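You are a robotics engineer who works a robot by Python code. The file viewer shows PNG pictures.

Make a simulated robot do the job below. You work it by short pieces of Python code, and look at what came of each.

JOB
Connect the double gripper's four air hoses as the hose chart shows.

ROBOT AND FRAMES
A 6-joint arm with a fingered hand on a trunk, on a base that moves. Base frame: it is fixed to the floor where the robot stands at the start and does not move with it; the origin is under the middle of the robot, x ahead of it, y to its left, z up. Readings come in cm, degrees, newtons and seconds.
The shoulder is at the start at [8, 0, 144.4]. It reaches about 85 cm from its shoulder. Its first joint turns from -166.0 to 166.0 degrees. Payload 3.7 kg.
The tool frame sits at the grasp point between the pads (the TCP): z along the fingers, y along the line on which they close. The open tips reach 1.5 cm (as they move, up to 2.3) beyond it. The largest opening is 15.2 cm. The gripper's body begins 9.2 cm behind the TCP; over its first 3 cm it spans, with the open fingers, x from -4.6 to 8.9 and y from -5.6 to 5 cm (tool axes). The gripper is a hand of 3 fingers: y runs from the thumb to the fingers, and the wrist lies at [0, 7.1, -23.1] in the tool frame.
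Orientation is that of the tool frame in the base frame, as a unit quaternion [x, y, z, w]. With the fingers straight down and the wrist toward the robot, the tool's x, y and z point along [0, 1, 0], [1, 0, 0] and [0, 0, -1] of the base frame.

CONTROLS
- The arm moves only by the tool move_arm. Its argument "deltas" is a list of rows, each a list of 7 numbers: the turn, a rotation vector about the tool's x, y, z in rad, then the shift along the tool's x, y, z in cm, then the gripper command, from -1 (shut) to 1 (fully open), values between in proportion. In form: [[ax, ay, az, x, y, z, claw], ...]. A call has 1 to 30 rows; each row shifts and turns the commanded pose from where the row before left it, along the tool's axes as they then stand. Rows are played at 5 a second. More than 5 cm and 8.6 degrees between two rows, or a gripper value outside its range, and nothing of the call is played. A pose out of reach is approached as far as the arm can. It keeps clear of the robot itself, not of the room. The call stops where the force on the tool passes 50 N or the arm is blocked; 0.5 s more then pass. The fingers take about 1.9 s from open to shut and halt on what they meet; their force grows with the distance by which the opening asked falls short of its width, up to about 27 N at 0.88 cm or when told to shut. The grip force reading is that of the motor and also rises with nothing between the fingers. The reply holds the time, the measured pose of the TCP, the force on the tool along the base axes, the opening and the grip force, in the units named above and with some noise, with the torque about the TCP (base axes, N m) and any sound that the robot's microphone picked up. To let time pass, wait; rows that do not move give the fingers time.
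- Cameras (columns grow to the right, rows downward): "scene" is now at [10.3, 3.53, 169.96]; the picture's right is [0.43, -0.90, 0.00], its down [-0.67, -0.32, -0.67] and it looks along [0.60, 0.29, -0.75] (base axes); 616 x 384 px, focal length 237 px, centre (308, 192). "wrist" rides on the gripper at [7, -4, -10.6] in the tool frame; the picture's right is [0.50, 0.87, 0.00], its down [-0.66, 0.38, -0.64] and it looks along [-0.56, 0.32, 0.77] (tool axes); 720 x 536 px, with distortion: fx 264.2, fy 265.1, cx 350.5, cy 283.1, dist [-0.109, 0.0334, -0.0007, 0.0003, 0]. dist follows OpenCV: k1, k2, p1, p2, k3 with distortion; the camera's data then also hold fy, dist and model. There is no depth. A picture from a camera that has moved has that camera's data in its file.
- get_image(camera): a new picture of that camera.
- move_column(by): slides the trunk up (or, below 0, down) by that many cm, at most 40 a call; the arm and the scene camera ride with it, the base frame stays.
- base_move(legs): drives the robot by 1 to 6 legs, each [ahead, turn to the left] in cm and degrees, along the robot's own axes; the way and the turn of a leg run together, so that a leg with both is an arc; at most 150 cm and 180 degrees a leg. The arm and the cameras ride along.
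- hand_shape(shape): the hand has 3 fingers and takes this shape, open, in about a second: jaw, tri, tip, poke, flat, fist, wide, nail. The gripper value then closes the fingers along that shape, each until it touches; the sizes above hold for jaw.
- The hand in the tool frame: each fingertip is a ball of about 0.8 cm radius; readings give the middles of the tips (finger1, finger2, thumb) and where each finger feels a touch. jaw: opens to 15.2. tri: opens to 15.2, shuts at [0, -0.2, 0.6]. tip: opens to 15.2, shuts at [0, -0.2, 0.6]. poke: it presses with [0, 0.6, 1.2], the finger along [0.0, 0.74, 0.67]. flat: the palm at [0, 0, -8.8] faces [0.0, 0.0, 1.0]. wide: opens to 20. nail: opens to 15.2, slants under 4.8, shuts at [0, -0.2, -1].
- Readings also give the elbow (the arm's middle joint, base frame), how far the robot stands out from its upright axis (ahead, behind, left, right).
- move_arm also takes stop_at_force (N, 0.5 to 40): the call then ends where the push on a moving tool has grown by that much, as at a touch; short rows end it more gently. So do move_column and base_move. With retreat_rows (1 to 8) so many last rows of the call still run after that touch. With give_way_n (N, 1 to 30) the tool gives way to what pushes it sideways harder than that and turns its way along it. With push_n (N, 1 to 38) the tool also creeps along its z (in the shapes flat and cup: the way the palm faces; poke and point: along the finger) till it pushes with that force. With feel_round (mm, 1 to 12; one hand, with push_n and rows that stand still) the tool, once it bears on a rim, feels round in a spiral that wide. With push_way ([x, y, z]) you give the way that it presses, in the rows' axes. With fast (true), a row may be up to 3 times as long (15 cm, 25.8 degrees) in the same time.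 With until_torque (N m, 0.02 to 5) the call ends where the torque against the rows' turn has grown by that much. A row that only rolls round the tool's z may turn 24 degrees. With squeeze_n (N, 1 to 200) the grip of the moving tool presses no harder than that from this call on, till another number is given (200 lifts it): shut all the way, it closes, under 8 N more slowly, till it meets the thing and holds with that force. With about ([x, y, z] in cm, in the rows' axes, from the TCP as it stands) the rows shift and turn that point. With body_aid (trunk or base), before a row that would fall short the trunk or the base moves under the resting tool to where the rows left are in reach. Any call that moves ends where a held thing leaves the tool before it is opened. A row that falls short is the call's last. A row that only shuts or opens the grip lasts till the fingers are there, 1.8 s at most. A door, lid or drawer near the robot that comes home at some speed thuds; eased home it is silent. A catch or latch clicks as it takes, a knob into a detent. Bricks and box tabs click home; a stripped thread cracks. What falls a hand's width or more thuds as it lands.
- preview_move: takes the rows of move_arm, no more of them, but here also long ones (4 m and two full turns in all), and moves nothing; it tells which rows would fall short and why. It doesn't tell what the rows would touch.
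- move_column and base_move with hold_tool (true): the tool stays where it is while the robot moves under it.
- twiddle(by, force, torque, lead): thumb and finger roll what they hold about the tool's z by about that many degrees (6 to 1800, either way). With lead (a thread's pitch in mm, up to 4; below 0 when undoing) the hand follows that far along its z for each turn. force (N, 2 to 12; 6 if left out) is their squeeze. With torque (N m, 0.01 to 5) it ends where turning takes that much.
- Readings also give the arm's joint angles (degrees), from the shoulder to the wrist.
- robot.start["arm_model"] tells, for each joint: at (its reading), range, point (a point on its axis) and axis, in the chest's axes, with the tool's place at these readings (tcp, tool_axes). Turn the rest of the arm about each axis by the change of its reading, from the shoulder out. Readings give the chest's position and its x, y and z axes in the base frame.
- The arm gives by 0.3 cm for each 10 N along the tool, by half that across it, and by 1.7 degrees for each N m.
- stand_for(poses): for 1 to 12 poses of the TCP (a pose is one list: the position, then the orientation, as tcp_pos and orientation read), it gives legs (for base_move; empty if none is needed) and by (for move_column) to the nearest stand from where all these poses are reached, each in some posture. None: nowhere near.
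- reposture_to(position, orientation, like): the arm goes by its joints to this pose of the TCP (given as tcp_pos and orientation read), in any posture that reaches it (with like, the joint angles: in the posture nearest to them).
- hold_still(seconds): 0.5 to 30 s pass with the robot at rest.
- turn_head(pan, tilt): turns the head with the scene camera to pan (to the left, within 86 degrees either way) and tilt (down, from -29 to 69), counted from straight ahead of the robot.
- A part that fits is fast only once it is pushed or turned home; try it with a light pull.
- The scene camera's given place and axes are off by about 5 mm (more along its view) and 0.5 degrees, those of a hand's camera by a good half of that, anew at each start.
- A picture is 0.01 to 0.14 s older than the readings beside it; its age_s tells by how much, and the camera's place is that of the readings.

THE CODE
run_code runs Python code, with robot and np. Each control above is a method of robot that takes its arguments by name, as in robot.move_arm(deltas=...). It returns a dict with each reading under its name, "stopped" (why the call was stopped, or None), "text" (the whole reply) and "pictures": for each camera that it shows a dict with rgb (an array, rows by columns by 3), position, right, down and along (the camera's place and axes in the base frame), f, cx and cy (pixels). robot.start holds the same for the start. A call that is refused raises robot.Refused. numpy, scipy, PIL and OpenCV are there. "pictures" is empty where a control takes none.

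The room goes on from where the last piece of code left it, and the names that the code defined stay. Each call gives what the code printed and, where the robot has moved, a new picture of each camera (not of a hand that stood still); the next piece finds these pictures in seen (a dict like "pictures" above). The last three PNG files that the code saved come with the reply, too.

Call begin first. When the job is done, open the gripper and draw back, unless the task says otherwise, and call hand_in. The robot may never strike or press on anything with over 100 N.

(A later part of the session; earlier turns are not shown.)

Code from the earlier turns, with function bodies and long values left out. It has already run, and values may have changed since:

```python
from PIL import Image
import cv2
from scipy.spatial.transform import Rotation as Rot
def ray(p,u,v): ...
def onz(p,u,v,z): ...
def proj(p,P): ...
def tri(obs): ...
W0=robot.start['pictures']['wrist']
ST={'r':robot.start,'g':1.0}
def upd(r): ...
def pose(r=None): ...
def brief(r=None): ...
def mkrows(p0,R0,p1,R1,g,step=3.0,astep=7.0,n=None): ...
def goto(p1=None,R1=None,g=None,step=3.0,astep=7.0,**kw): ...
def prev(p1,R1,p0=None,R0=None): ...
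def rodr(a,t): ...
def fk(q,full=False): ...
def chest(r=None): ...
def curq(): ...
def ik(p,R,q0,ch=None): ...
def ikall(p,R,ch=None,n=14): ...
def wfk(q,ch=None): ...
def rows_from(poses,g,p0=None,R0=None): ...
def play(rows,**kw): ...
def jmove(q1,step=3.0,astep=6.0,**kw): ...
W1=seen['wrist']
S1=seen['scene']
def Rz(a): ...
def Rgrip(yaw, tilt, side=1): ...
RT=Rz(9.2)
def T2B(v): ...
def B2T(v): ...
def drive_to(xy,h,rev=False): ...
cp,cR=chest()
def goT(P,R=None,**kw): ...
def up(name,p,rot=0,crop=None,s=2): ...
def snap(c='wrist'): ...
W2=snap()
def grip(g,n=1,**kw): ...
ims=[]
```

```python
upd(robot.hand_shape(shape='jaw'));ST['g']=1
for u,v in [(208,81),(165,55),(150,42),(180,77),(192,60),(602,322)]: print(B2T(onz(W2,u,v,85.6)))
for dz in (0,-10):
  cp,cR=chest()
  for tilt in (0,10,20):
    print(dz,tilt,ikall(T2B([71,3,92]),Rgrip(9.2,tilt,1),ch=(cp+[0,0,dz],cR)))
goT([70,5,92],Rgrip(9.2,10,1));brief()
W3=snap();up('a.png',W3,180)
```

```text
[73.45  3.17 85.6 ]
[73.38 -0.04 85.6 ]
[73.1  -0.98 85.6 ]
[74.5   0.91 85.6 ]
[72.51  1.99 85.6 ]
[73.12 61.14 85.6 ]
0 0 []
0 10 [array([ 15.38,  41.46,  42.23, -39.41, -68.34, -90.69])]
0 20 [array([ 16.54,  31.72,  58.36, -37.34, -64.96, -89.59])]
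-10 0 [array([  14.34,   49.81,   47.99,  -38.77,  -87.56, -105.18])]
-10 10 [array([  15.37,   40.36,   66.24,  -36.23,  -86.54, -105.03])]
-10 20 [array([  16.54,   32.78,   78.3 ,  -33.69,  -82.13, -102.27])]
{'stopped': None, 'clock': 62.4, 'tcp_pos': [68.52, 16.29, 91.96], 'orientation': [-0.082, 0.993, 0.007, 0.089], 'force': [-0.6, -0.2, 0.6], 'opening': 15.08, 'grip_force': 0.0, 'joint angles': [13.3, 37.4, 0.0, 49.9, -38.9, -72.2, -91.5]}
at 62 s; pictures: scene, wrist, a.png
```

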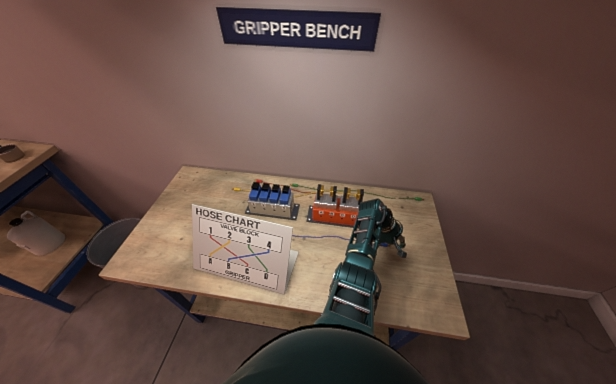

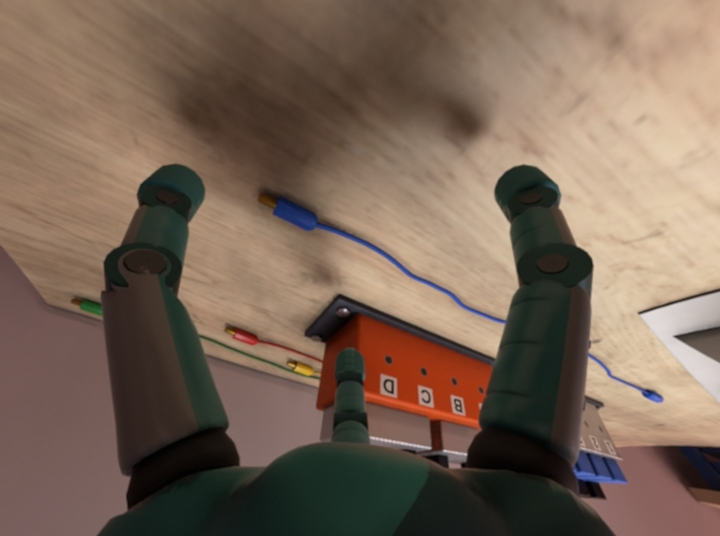

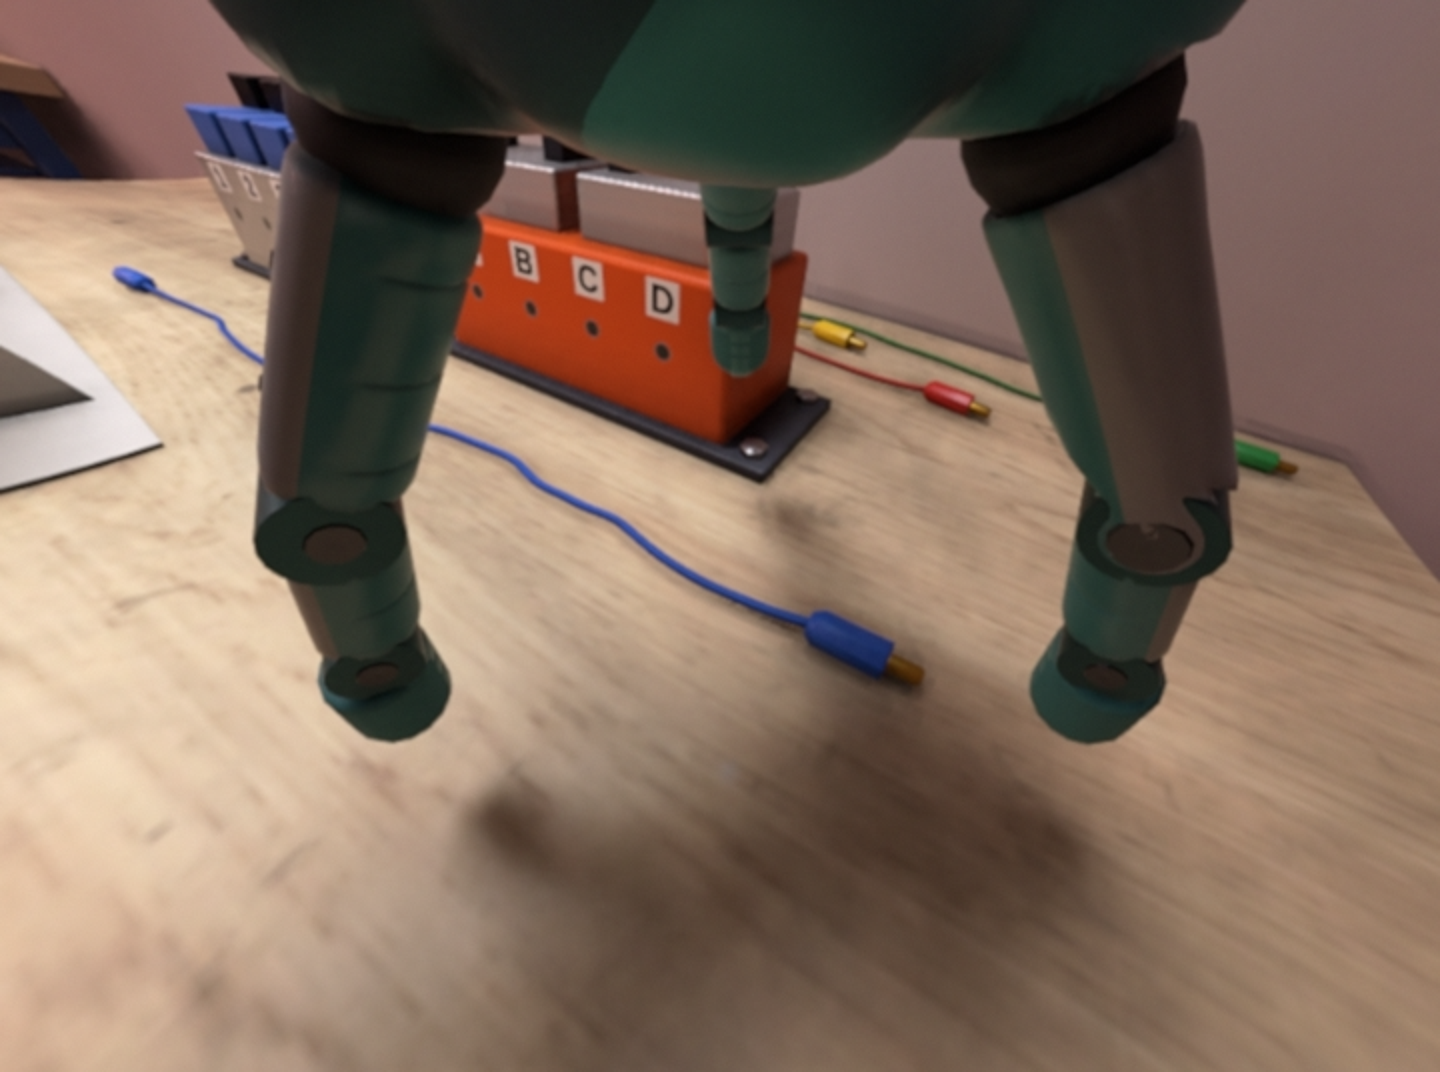

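```python
def r2(U,V): return 719-((U+.5)/2-.5),535-((V+.5)/2-.5)
def tT(obs):
    X,e=tri(obs);return B2T(X),e
for n,a,b in [('A',(634,512),(477,292)),('B',(696,542),(531,308)),('C',(765,575),(592,328)),('D',(839,610),(662,352)),
  ('tip',(1143,982),(921,676)),('slfront',(1110,962),(886,661)),('slrear',(1024,909),(807,623)),('corner',(879,694),(724,441)),('plate',(918,730),(765,475)),('chartfoot',(303,646),(162,445)),
  ('redrear',(1008,634),(925,390)),('greentip',(1319,726),(1297,469))]:
    print(n,tT([(W2,*r2(*a)),(W3,*r2(*b))]))
up('a.png',W2,180,(130,25,230,105),10);up('b.png',W3,180,(245,175,345,245),10);up('c.png',W2,180,(270,200,420,320),8)
```

```text
A (array([80.36, 28.08, 90.07]), [[0.3, -0.5], [-0.2, 0.6]])
B (array([80.32, 23.64, 90.15]), [[0.1, -0.2], [-0.1, 0.3]])
C (array([80.2 , 19.19, 90.24]), [[0.1, -0.2], [-0.1, 0.3]])
D (array([80.23, 14.88, 90.22]), [[0.2, -0.4], [-0.1, 0.4]])
tip (array([72.94, -0.75, 86.26]), [[0.0, 1.8], [0.4, -1.5]])
slfront (array([72.71,  0.47, 86.48]), [[-0.0, 1.4], [0.4, -1.2]])
slrear (array([72.96,  3.41, 86.21]), [[-0.0, 0.2], [0.1, -0.2]])
corner (array([80.41, 11.3 , 86.5 ]), [[-0.0, 0.1], [0.0, -0.1]])
plate (array([80.13,  8.77, 85.76]), [[-0.0, 0.0], [0.0, -0.0]])
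chartfoot (array([65.26, 35.28, 84.97]), [[-0.0, 0.0], [0.1, 0.0]])
redrear (array([93.53,  4.3 , 86.19]), [[-0.0, 0.0], [0.0, -0.1]])
greentip (array([ 99.51, -17.93,  86.57]), [[-0.1, 0.1], [0.1, -0.2]])
at 62 s; pictures: a.png, b.png, c.png
```

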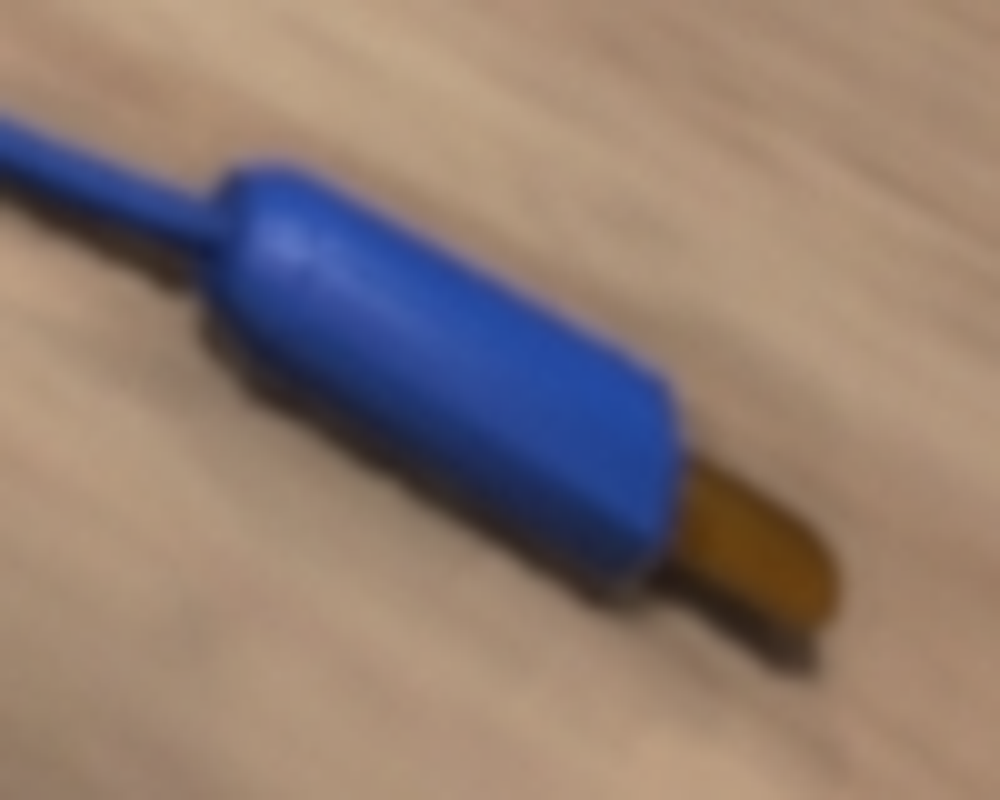

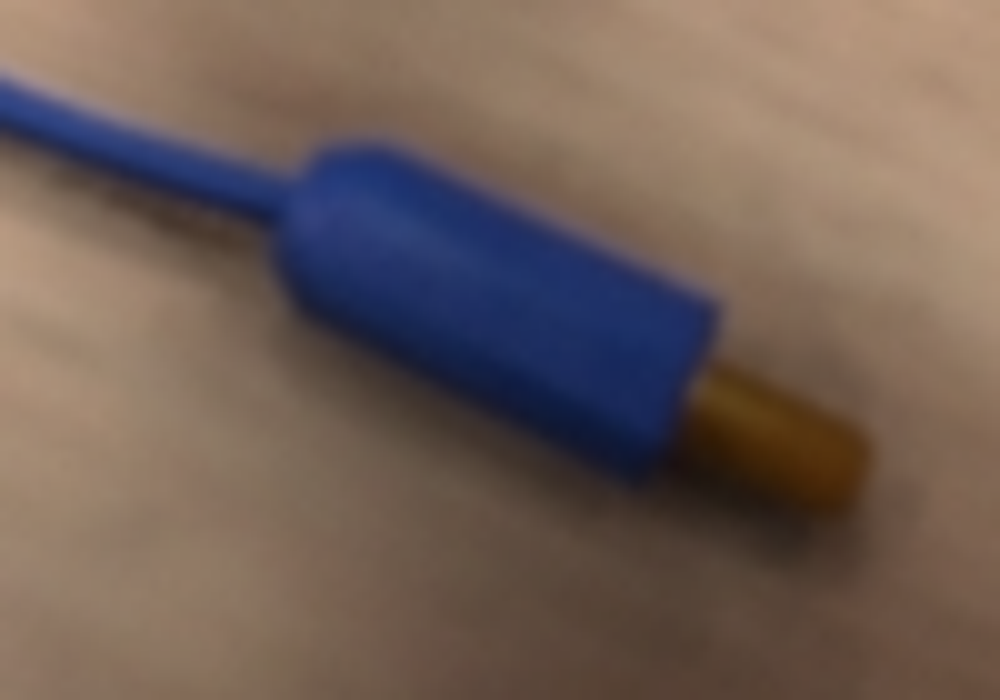

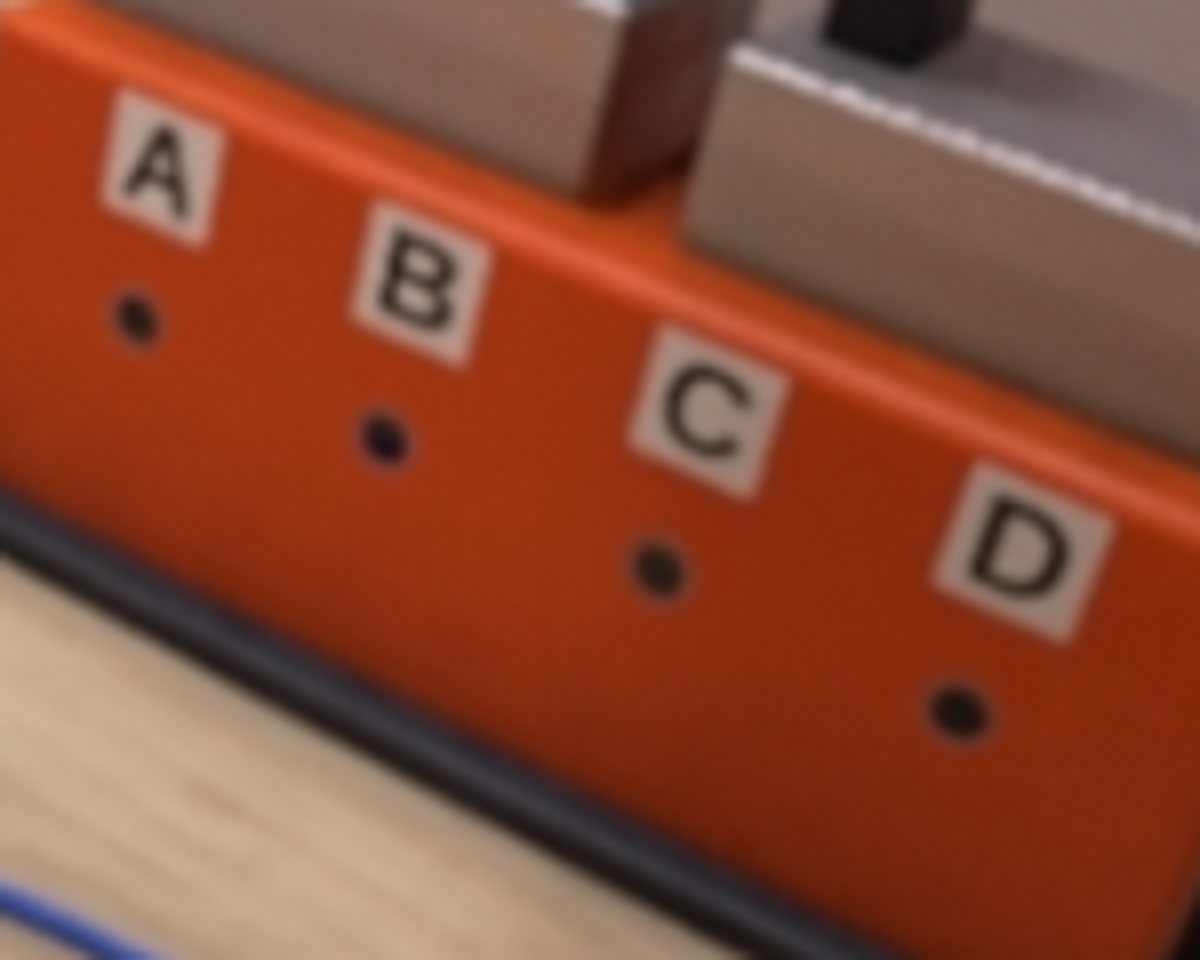

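```python
r=grip(-0.8,3);print(r['fingertips'],r['opening'])
W4=snap();up('a.png',W4,0,(110,190,590,490),3)
print(r['text'])
```

```text
[[1.12, 0.63, 0.57], [-1.05, 0.64, 0.5], [0.03, -1.54, 0.48]] 1.56
clock: 65.6
tcp_pos: [68.55, 16.31, 91.91]
orientation: [-0.082, 0.993, 0.007, 0.089]
force: [-0.8, 0.2, -0.7]
mean force: [0.12, 0.09, -0.01]
moment: [0.06, -0.01, 0.01]
opening: 1.56
grip_force: 0.0
shape: jaw
fingertips: [[1.12, 0.63, 0.57], [-1.05, 0.64, 0.5], [0.03, -1.54, 0.48]]
joint angles: [13.2, 37.3, 0.0, 50.0, -39.0, -72.2, -91.4]
elbow: [37.42, 24.13, 119.09]
joints allow a turn about the tool's z of: [30.0, -60.0]
trunk travel left (down, up): [-80.4, 3.6]
robot x, y, heading: [6.12, 23.69, 10.1]
stands out: [65.1, 26.8, 30.4, 30.4]
chest position: [5.99, 23.82, 144.4]
chest axes: [[0.984, 0.1779, 0.0], [-0.1779, 0.984, 0.0], [0.0, 0.0, 1.0]]
head pan, tilt: [8.1, 48.0]
at 66 s; pictures: scene, wrist, a.png
```

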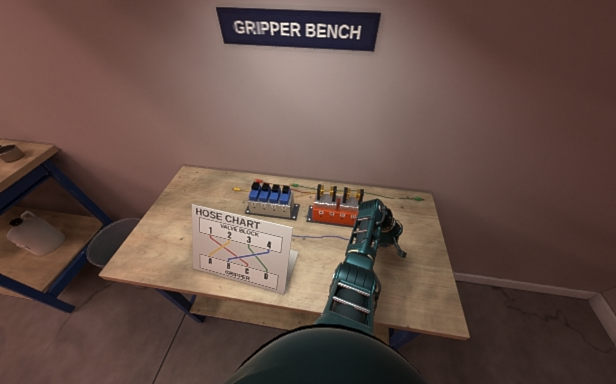

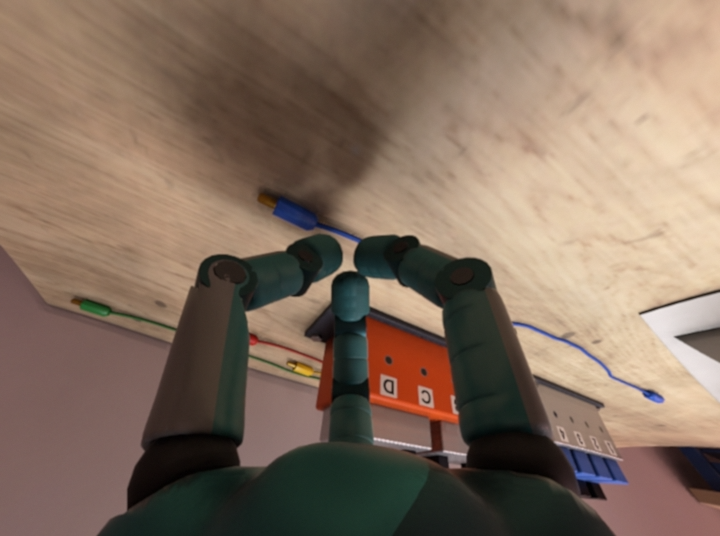

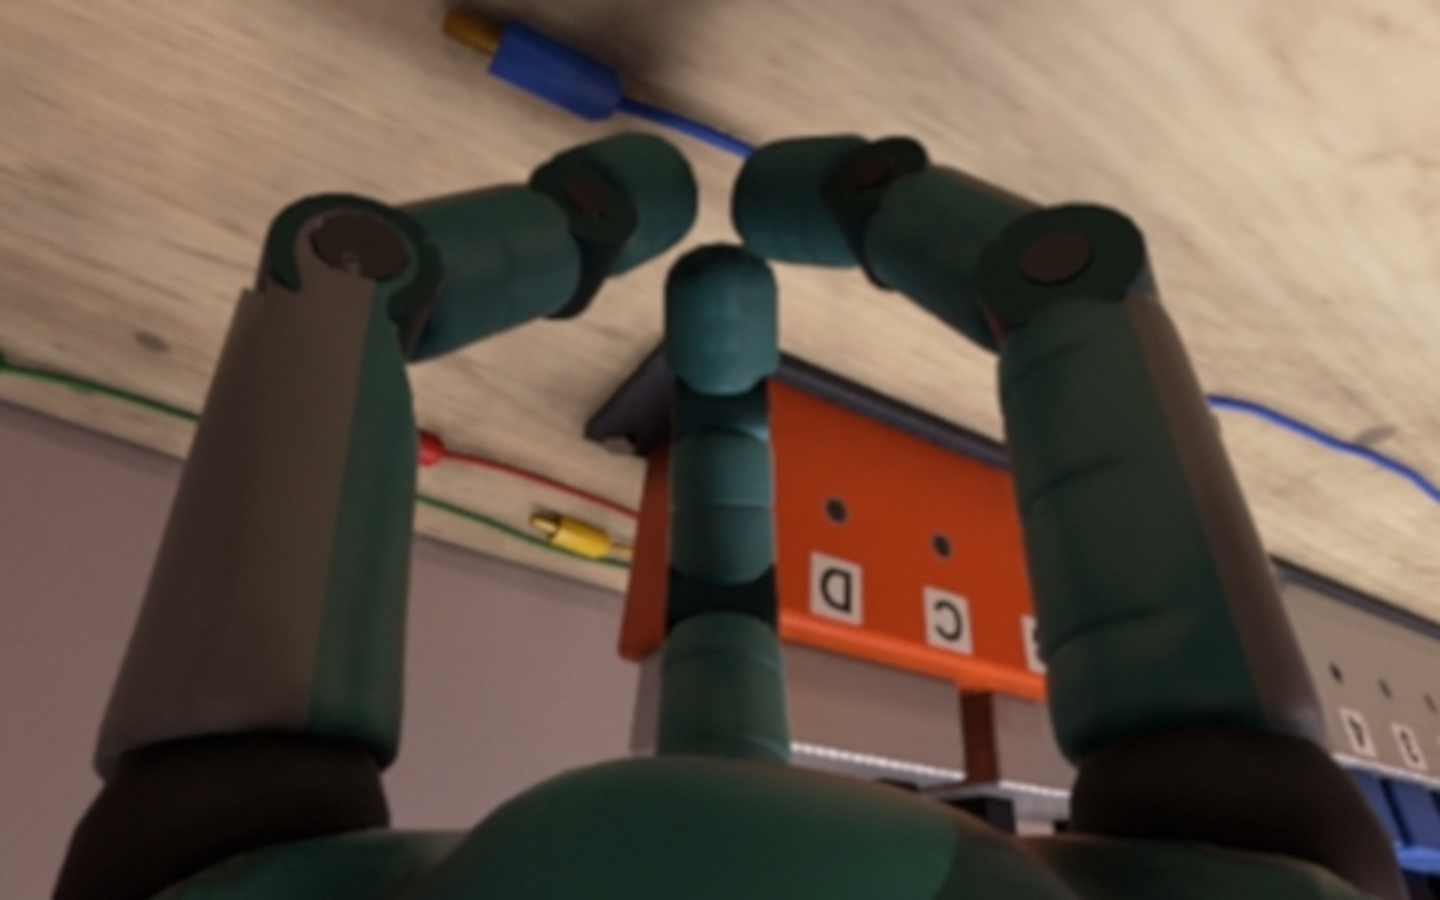

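```python
p,R=pose()
def toolray(pic,u,v,p,R):
    o,d=ray(pic,u,v);return R.T@(o-p),R.T@d
print(R.T@(W4['position']-p))
for n,(U,V),x in [('knuckle',(358,245),0.9),('distal',(588,193),0.8),('base',(230,850),0),('knuckle out',(265,240),0.9),('knuckle out c',(258,280),0.0),('tipc',(640,190),0)]:
    o,d=toolray(W4,110+U/3,190+V/3,p,R);print(n,o+d*(x-o[0])/d[0])
```

```text
[  7.07  -3.98 -10.63]
knuckle [ 0.9  -4.8  -4.21]
distal [ 0.8  -2.5  -1.43]
base [ 0.   -3.8  -9.31]
knuckle out [ 0.9  -5.59 -4.63]
knuckle out c [ 0.   -5.65 -4.35]
tipc [ 0.   -1.46  0.46]
at 66 s; pictures: none, as the robot has not moved
```

```python
def goq(P,R,seed=None,**kw):
    q,e=ik(T2B(P),R,curq() if seed is None else np.array(seed,float))
    if e>0.1:
        print('no ik',q,e);return None
    return jmove(q,**kw)
grip(1,1)
goT([66,10,104],Rgrip(9.2,25,1))
goT([66,12,116],Rgrip(9.2,45,1))
for P,t in [([84,20,118],50),([84,45,118],50),([80,60,118],50)]:
    print(P,ikall(T2B(P),Rgrip(9.2,t,-1)))
brief()
```

```text
[84, 20, 118] [array([ 12.41,  42.56,  80.11,  48.63, -83.59,  71.8 ])]
[84, 45, 118] [array([-16.36,  44.86,  75.32,  28.58, -66.26,  89.97])]
[80, 60, 118] [array([-33.08,  50.46,  63.5 ,  14.34, -55.02, 103.27])]
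{'stopped': None, 'clock': 70.6, 'tcp_pos': [63.28, 22.46, 116.16], 'orientation': [-0.072, 0.921, 0.03, 0.381], 'force': [-0.2, 0.9, 0.4], 'opening': 15.1, 'grip_force': 0.1, 'joint angles': [7.2, 18.4, 0.0, 126.2, -35.8, -95.1, -98.9]}
at 71 s; pictures: scene, wrist
```

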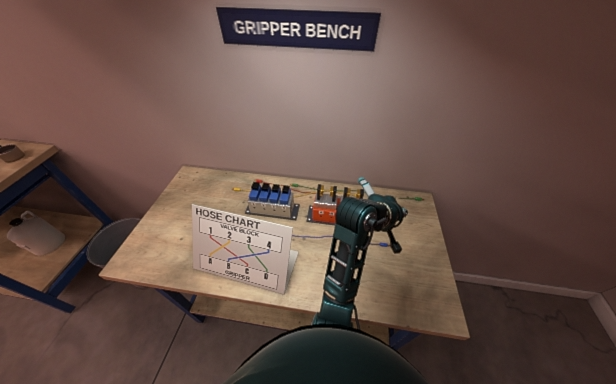

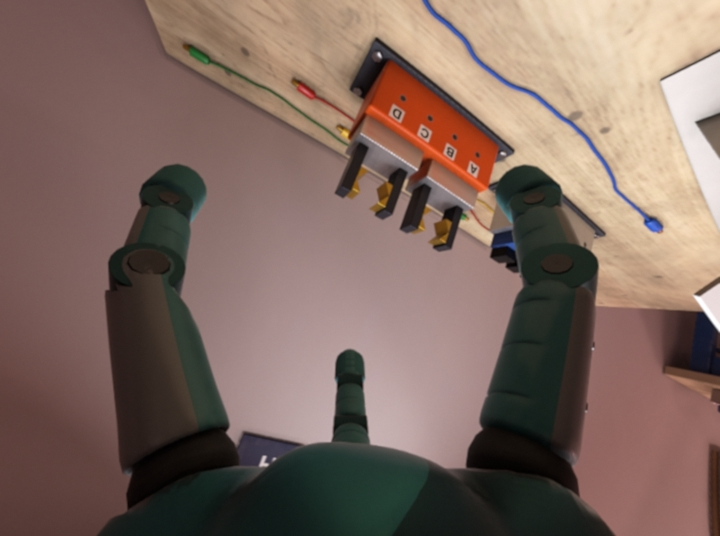

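```python
W5=seen['wrist']
jmove([7,25,120,0,-90,-10]);jmove([10,30,108,40,-92,70]);
goT([88,22,117],Rgrip(9.2,48,-1));brief()
W6=snap();up('a.png',W6,0)
goT([86,50,119],Rgrip(9.2,48,-1));brief()
W7=snap();up('b.png',W7,0)
```

```text
jmove err [-0.23  0.02 -0.01] [-0.1 -0.4  0.6  0.   0.   0.1]
jmove err [ 0.08 -0.16 -0.03] [ 0.   0.2  0.1 -0.1 -0.4 -0.2]
{'stopped': None, 'clock': 79.0, 'tcp_pos': [83.3, 35.82, 116.97], 'orientation': [0.91, 0.072, 0.407, -0.034], 'force': [-0.4, 1.5, 0.0], 'opening': 15.11, 'grip_force': 0.0, 'joint angles': [9.3, 49.4, 0.0, 64.9, 47.6, -77.1, 68.7]}
off by [-0.1  0.4  0.1] 0.3
{'stopped': None, 'clock': 82.0, 'tcp_pos': [76.8, 63.51, 119.1], 'orientation': [0.912, 0.073, 0.403, -0.033], 'force': [-0.1, 0.1, -0.3], 'opening': 15.11, 'grip_force': 0.1, 'joint angles': [-20.8, 54.2, 0.0, 59.6, 26.3, -60.4, 92.1]}
at 82 s; pictures: scene, wrist, a.png, b.png
```

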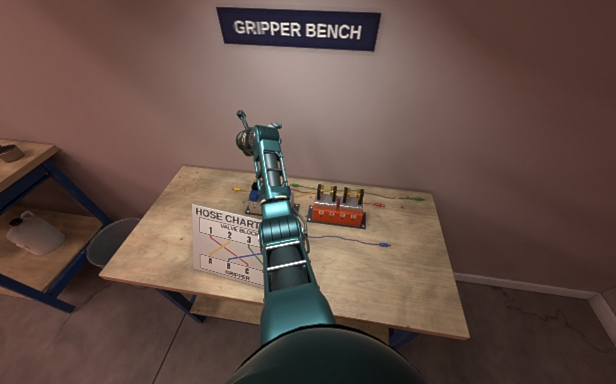

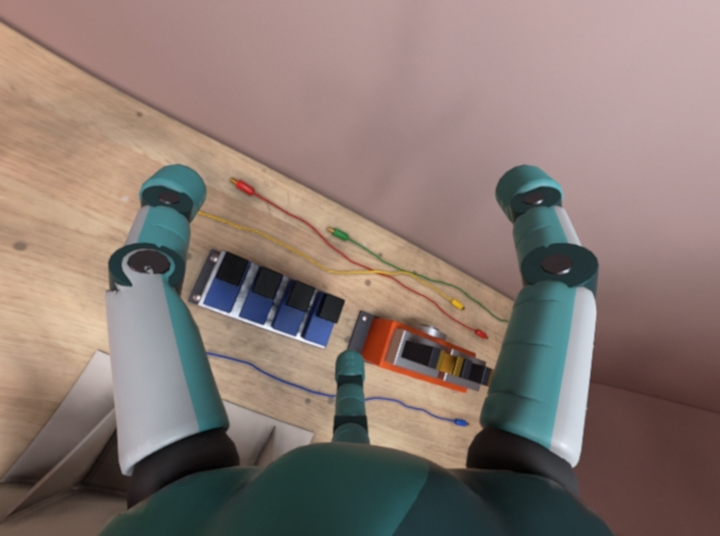

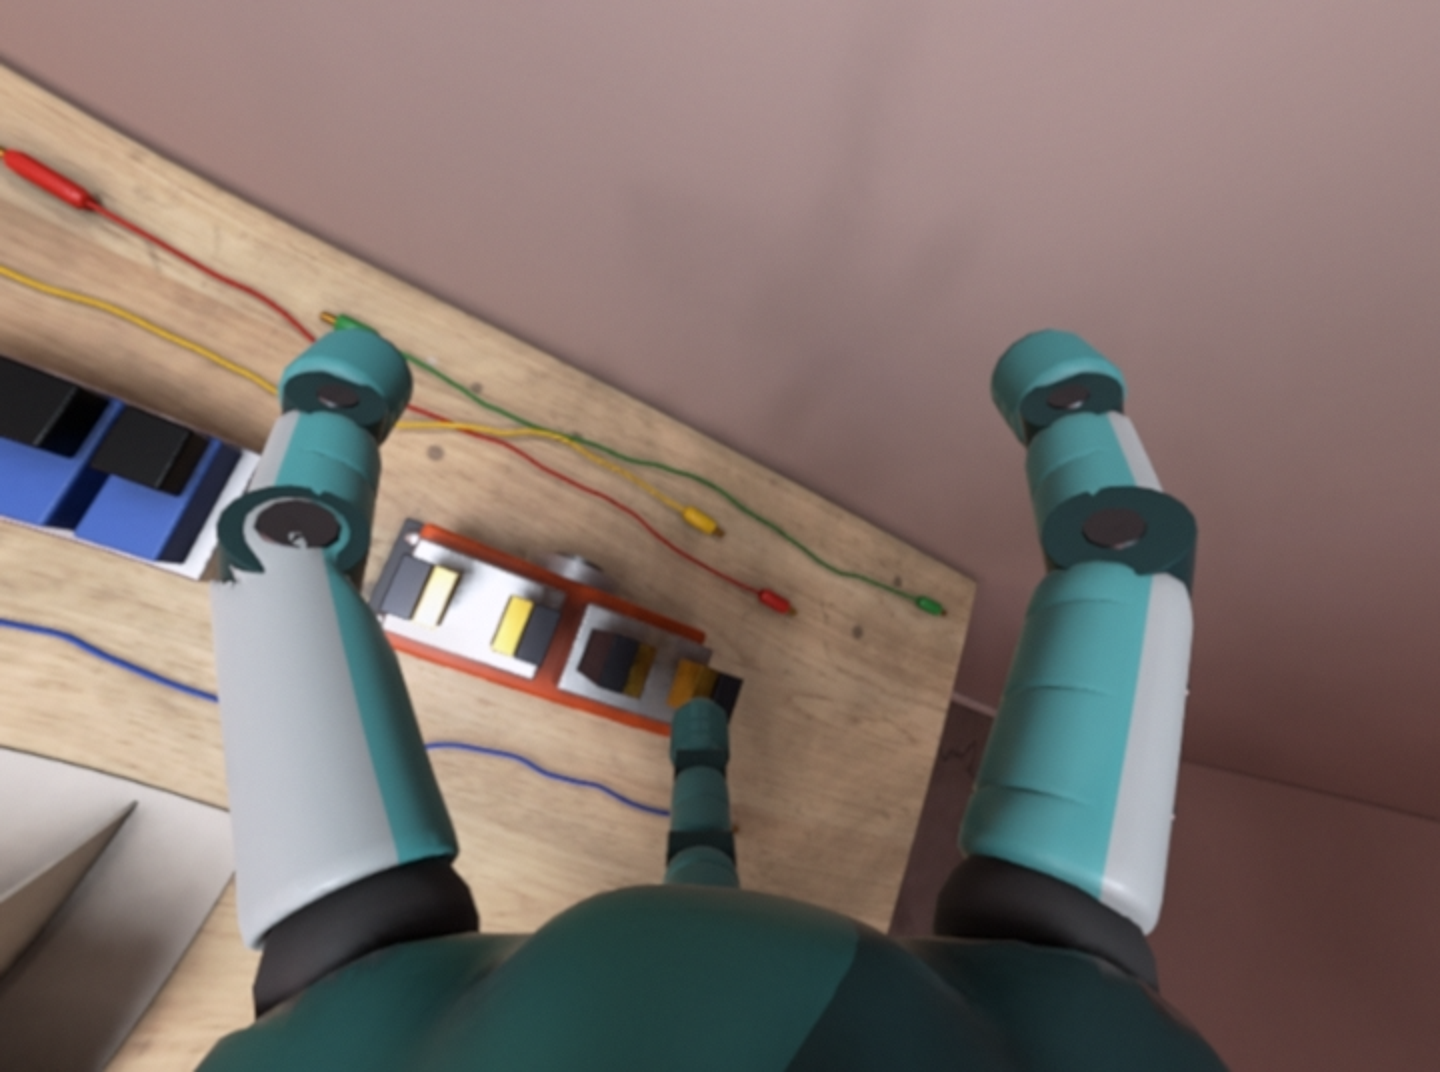

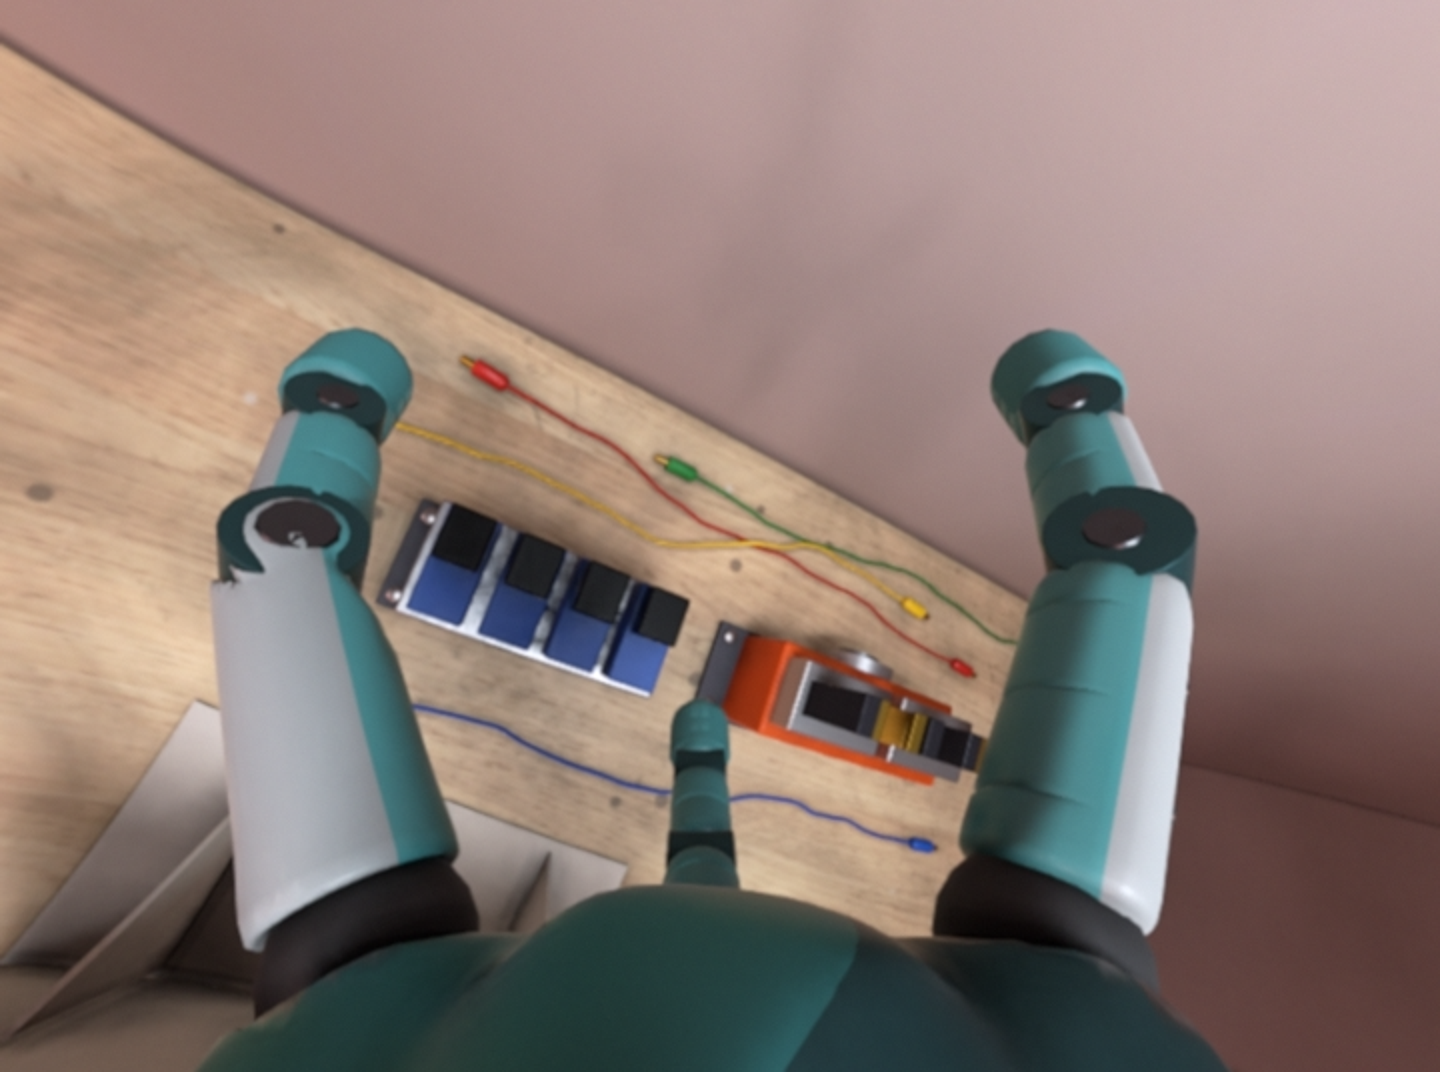

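```python
ZT=85.3
def ortho(pic,x0,x1,y0,y1,z=85.6,s=10,grid=5):
    # picture: up = +X', left = +Y'
    xs=np.arange(x1,x0,-1/s);ys=np.arange(y1,y0,-1/s)
    X,Y=np.meshgrid(xs,ys,indexing='ij')
    P=np.stack([X.ravel(),Y.ravel(),np.full(X.size,z)],1)@RT.T
    uv=proj(pic,P)
    c=(P-pic['position']);dep=c@pic['along'];bad=(dep<0.35*np.linalg.norm(c,axis=1))
    uv[bad]=-10
    m=uv.reshape(X.shape+(2,)).astype(np.float32)
    im=cv2.remap(pic['rgb'],m[...,0],m[...,1],cv2.INTER_CUBIC)
    if grid:
        ov=im.copy()
        for x in np.arange(np.ceil(x0/grid)*grid,x1,grid):
            v=int(round((x1-x)*s));cv2.line(ov,(0,v),(im.shape[1],v),(255,255,255),1);cv2.putText(im,'%g'%x,(2,v-2),0,0.45,(0,255,255),1);cv2.putText(ov,'%g'%x,(2,v-2),0,0.45,(0,255,255),1)
        for y in np.arange(np.ceil(y0/grid)*grid,y1,grid):
            u=int(round((y1-y)*s));cv2.line(ov,(u,0),(u,im.shape[0]),(255,255,255),1);cv2.putText(im,'%g'%y,(u+2,12),0,0.45,(0,255,255),1);cv2.putText(ov,'%g'%y,(u+2,12),0,0.45,(0,255,255),1)
        im=cv2.addWeighted(im,0.7,ov,0.3,0)
    return im
def sv(name,im): Image.fromarray(im).save(name)
sv('a.png',np.vstack([ortho(W7,60,110,-30,90,s=11),ortho(W6,60,110,-30,90,s=11)]))
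S2=seen['scene']
print(tT([(S1,258,188),(W5,695,295)]))
print(tT([(S1,180,163.5),(W1,553,124),(S2,192,204.5)]))
print(tT([(W5,661,80),(W2,*r2(303,646)),(W7,314,432)]))
up('b.png',S2,0,(80,150,480,350),3)
```

```text
(array([ 60.86,  35.05, 108.2 ]), [[0.1, -0.7], [5.3, -1.9]])
(array([ 64.61,  70.79, 107.48]), [[-0.6, -0.2], [-1.1, 1.6], [-0.0, -0.2]])
(array([65.1 , 35.16, 85.32]), [[4.9, -3.0], [1.7, 1.4], [1.3, -1.7]])
at 82 s; pictures: a.png, b.png
```

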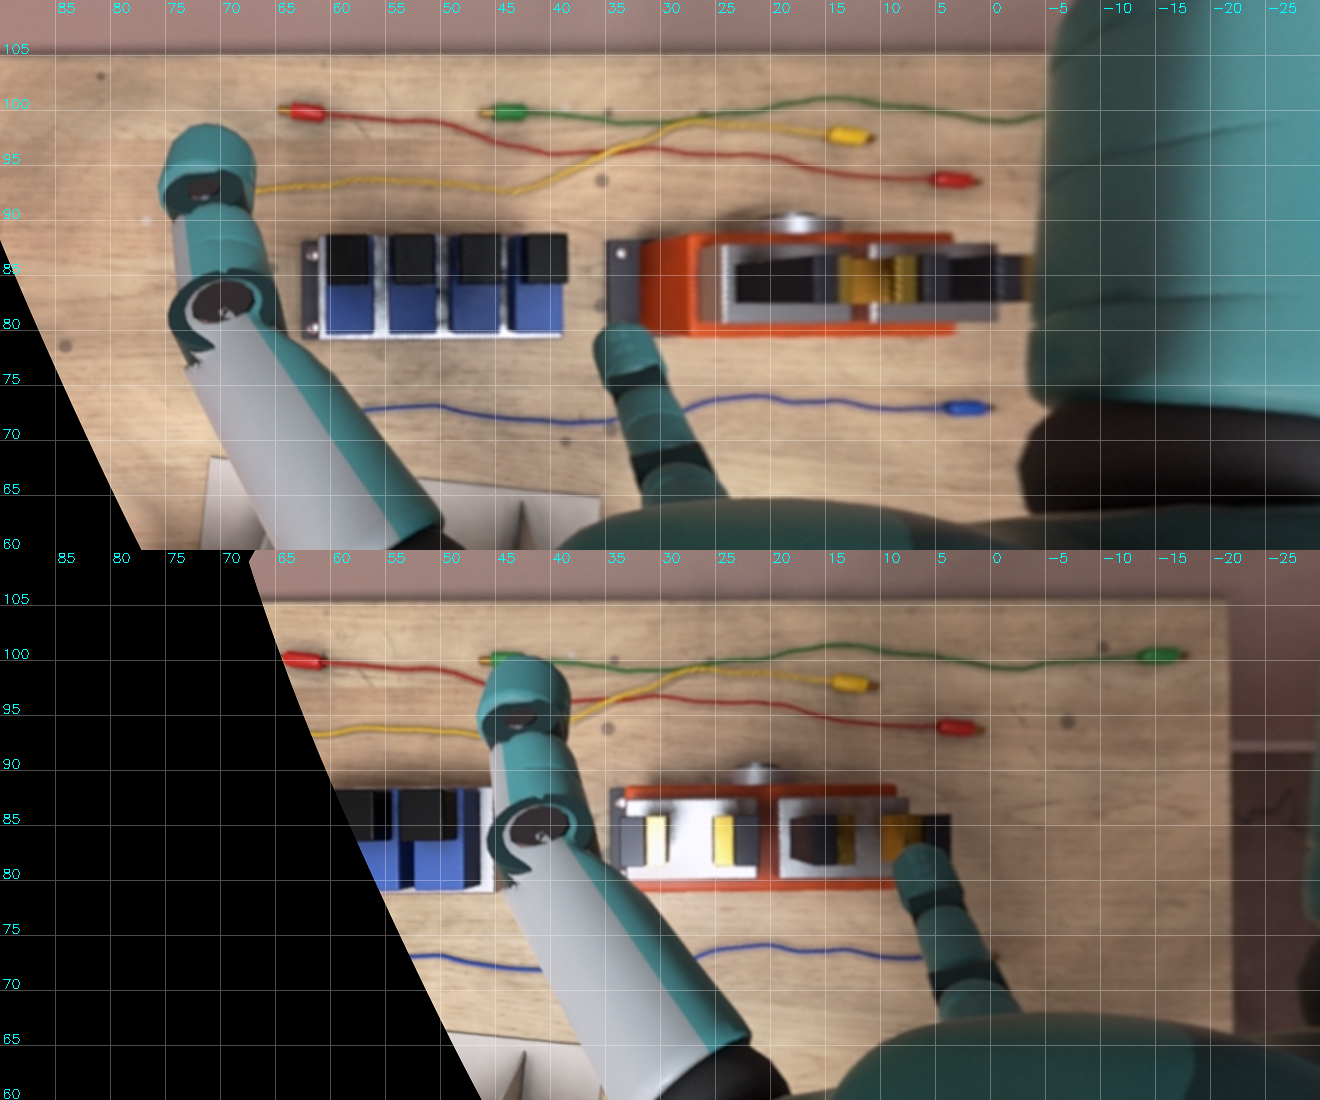

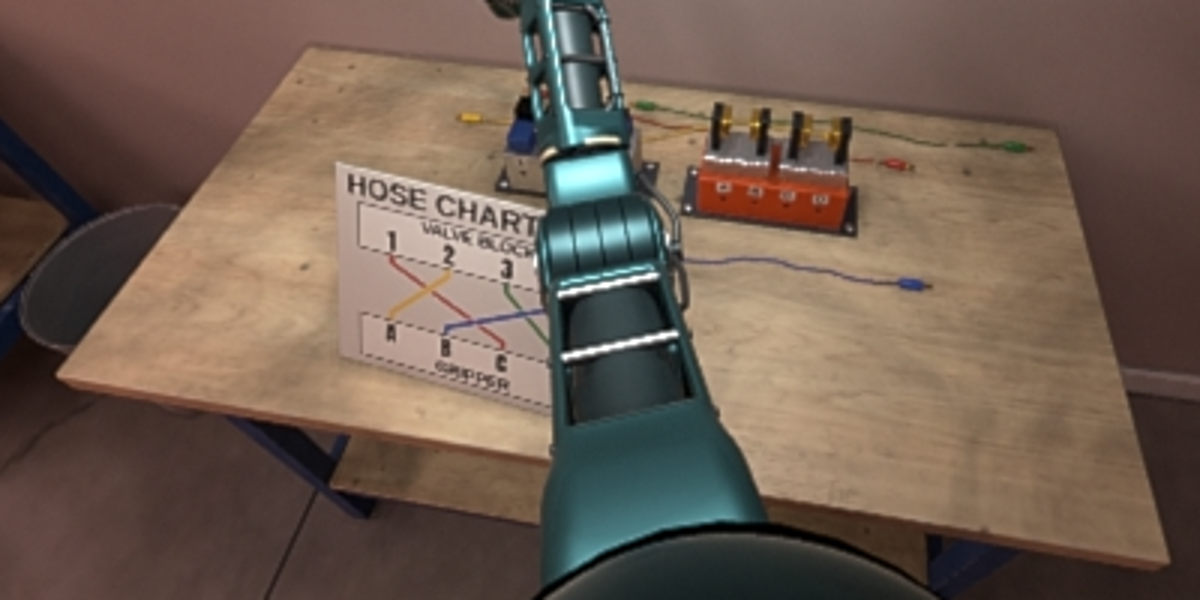

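```python
GT=np.array([[-np.sqrt(3)/2,-.5,0],[-.5,np.sqrt(3)/2,0],[0,0,-1]]) # rows: gx,gy,gz in tool coords
def Ry(a): return Rot.from_euler('y',a,degrees=True).as_matrix()
def Rx(a): return Rot.from_euler('x',a,degrees=True).as_matrix()
def Rp(yaw,lean=0,roll=0):
    return RT@Rz(yaw)@Rx(roll)@Ry(-lean)@GT
print(B2T(Rp(0,10)[:,2]))
# shelf edge and table edge
print('table edge',[B2T(onz(S2,u,v,85.3)) for u,v in [(99,275.5),(469,337.5),(182,165.5),(432,193)]])
print('shelf corner',tT([(S2,191,311),(W1,293,137)]),tT([(W0,356,283),(W1,276,411)]))
def chT(x,y,z=144.3,h=0): return (T2B([x,y,z]),Rz(9.2+h))
for X in (10,14):
 for z in (144,136,128):
  print('stand',X,z)
  for n,P,R in [('pick',[73,2,86.6],Rp(-90,5)),('insB',[76,23.6,90.8],Rp(0,10)),('pickL',[62,15,86.6],Rp(90,5)),('pick180',[62,15,86.6],Rp(180,5))]:
    print('  ',n,ikall(T2B(P),R,ch=chT(X,22,z),n=6))
```

```text
[ 0.17 -0.   -0.98]
table edge [array([ 43.53, 104.82,  85.3 ]), array([ 44.14, -22.88,  85.3 ]), array([104.31, 105.56,  85.3 ]), array([104.96, -22.84,  85.3 ])]
shelf corner (array([ 55.06, 109.16,  -2.85]), [[0.4, 0.2], [0.3, -0.5]]) (array([47.09, -7.18, 36.11]), [[-1.2, -0.2], [1.2, -0.4]])
stand 10 144
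   pick []
   insB [array([ -8.73,  44.27,  33.11, -45.73, -59.76, -90.33])]
   pickL [array([ 18.28,  17.65,  72.83,  36.27, -66.36, 125.61])]
   pick180 []
stand 10 136
   pick []
   insB [array([  -8.74,   40.22,   58.85,  -39.65,  -75.81, -106.17])]
   pickL [array([ 18.27,  18.02,  89.7 ,  33.33, -80.56, 135.85])]
   pick180 []
stand 10 128
   pick []
   insB [array([  -8.74,   42.89,   71.22,  -38.25,  -87.54, -115.71])]
   pickL [array([ 18.27,  22.19, 101.34,  32.9 , -93.82, 144.48])]
   pick180 []
stand 14 144
   pick []
   insB [array([ -9.47,  32.02,  56.78, -42.05, -68.51, -98.53])]
   pickL [array([ 20.27,  10.69,  82.91,  36.25, -70.05, 125.87])]
   pick180 [array([  16.06,   35.14,   42.89,   27.32, -111.23,   47.87])]
stand 14 136
   pick []
   insB [array([  -9.47,   32.  ,   74.25,  -39.02,  -81.82, -110.24])]
   pickL [array([ 20.27,  11.76,  98.9 ,  33.97, -84.05, 135.92])]
   pick180 []
stand 14 128
   pick []
   insB [array([  -9.48,   36.02,   84.84,  -38.62,  -93.23, -119.4 ])]
   pickL [array([ 20.26,  16.59, 110.43,  34.11, -97.64, 145.06])]
   pick180 []
at 82 s; pictures: none, as the robot has not moved
```

```python
print('estop',tri([(W0,224,147),(W1,104,334)]))
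print('led',tri([(W0,199,243),(W1,79,455)]))
for u,v in [(311,200),(300,160),(250,268),(200,126)]: print(onz(W0,u,v,25),onz(W0,u,v,20))
up('a.png',W0,0,(0,80,450,480),3);up('b.png',W1,0,(0,100,400,536),2.5)
R=Rp(-90,5);q=Rot.from_matrix(R).as_quat()
print(robot.stand_for(poses=[list(map(float,T2B([73,2,86.6])))+list(map(float,q))]))
R=Rp(0,5);q=Rot.from_matrix(R).as_quat()
print(robot.stand_for(poses=[list(map(float,T2B([97,22,86.6])))+list(map(float,q))]))
```

```text
estop (array([-10.82,  16.72,  19.58]), [[-1.0, -1.1], [1.3, 0.7]])
led (array([ -8.82, -19.16,  26.27]), [[0.3, 0.2], [-0.4, -0.1]])
[21.52 16.17 25.  ] [21.88 13.99 20.  ]
[13.1  26.25 25.  ] [12.95 24.66 20.  ]
[ 11.76 -21.98  25.  ] [ 11.54 -26.42  20.  ]
[-16.73  21.15  25.  ] [-18.64  19.26  20.  ]
{'stopped': None, 'text': 'legs: None\nby: None', 'legs': None, 'by': None, 'pictures': {}}
{'stopped': None, 'text': 'legs: None\nby: None', 'legs': None, 'by': None, 'pictures': {}}
at 82 s; pictures: scene, wrist, a.png, b.png
```

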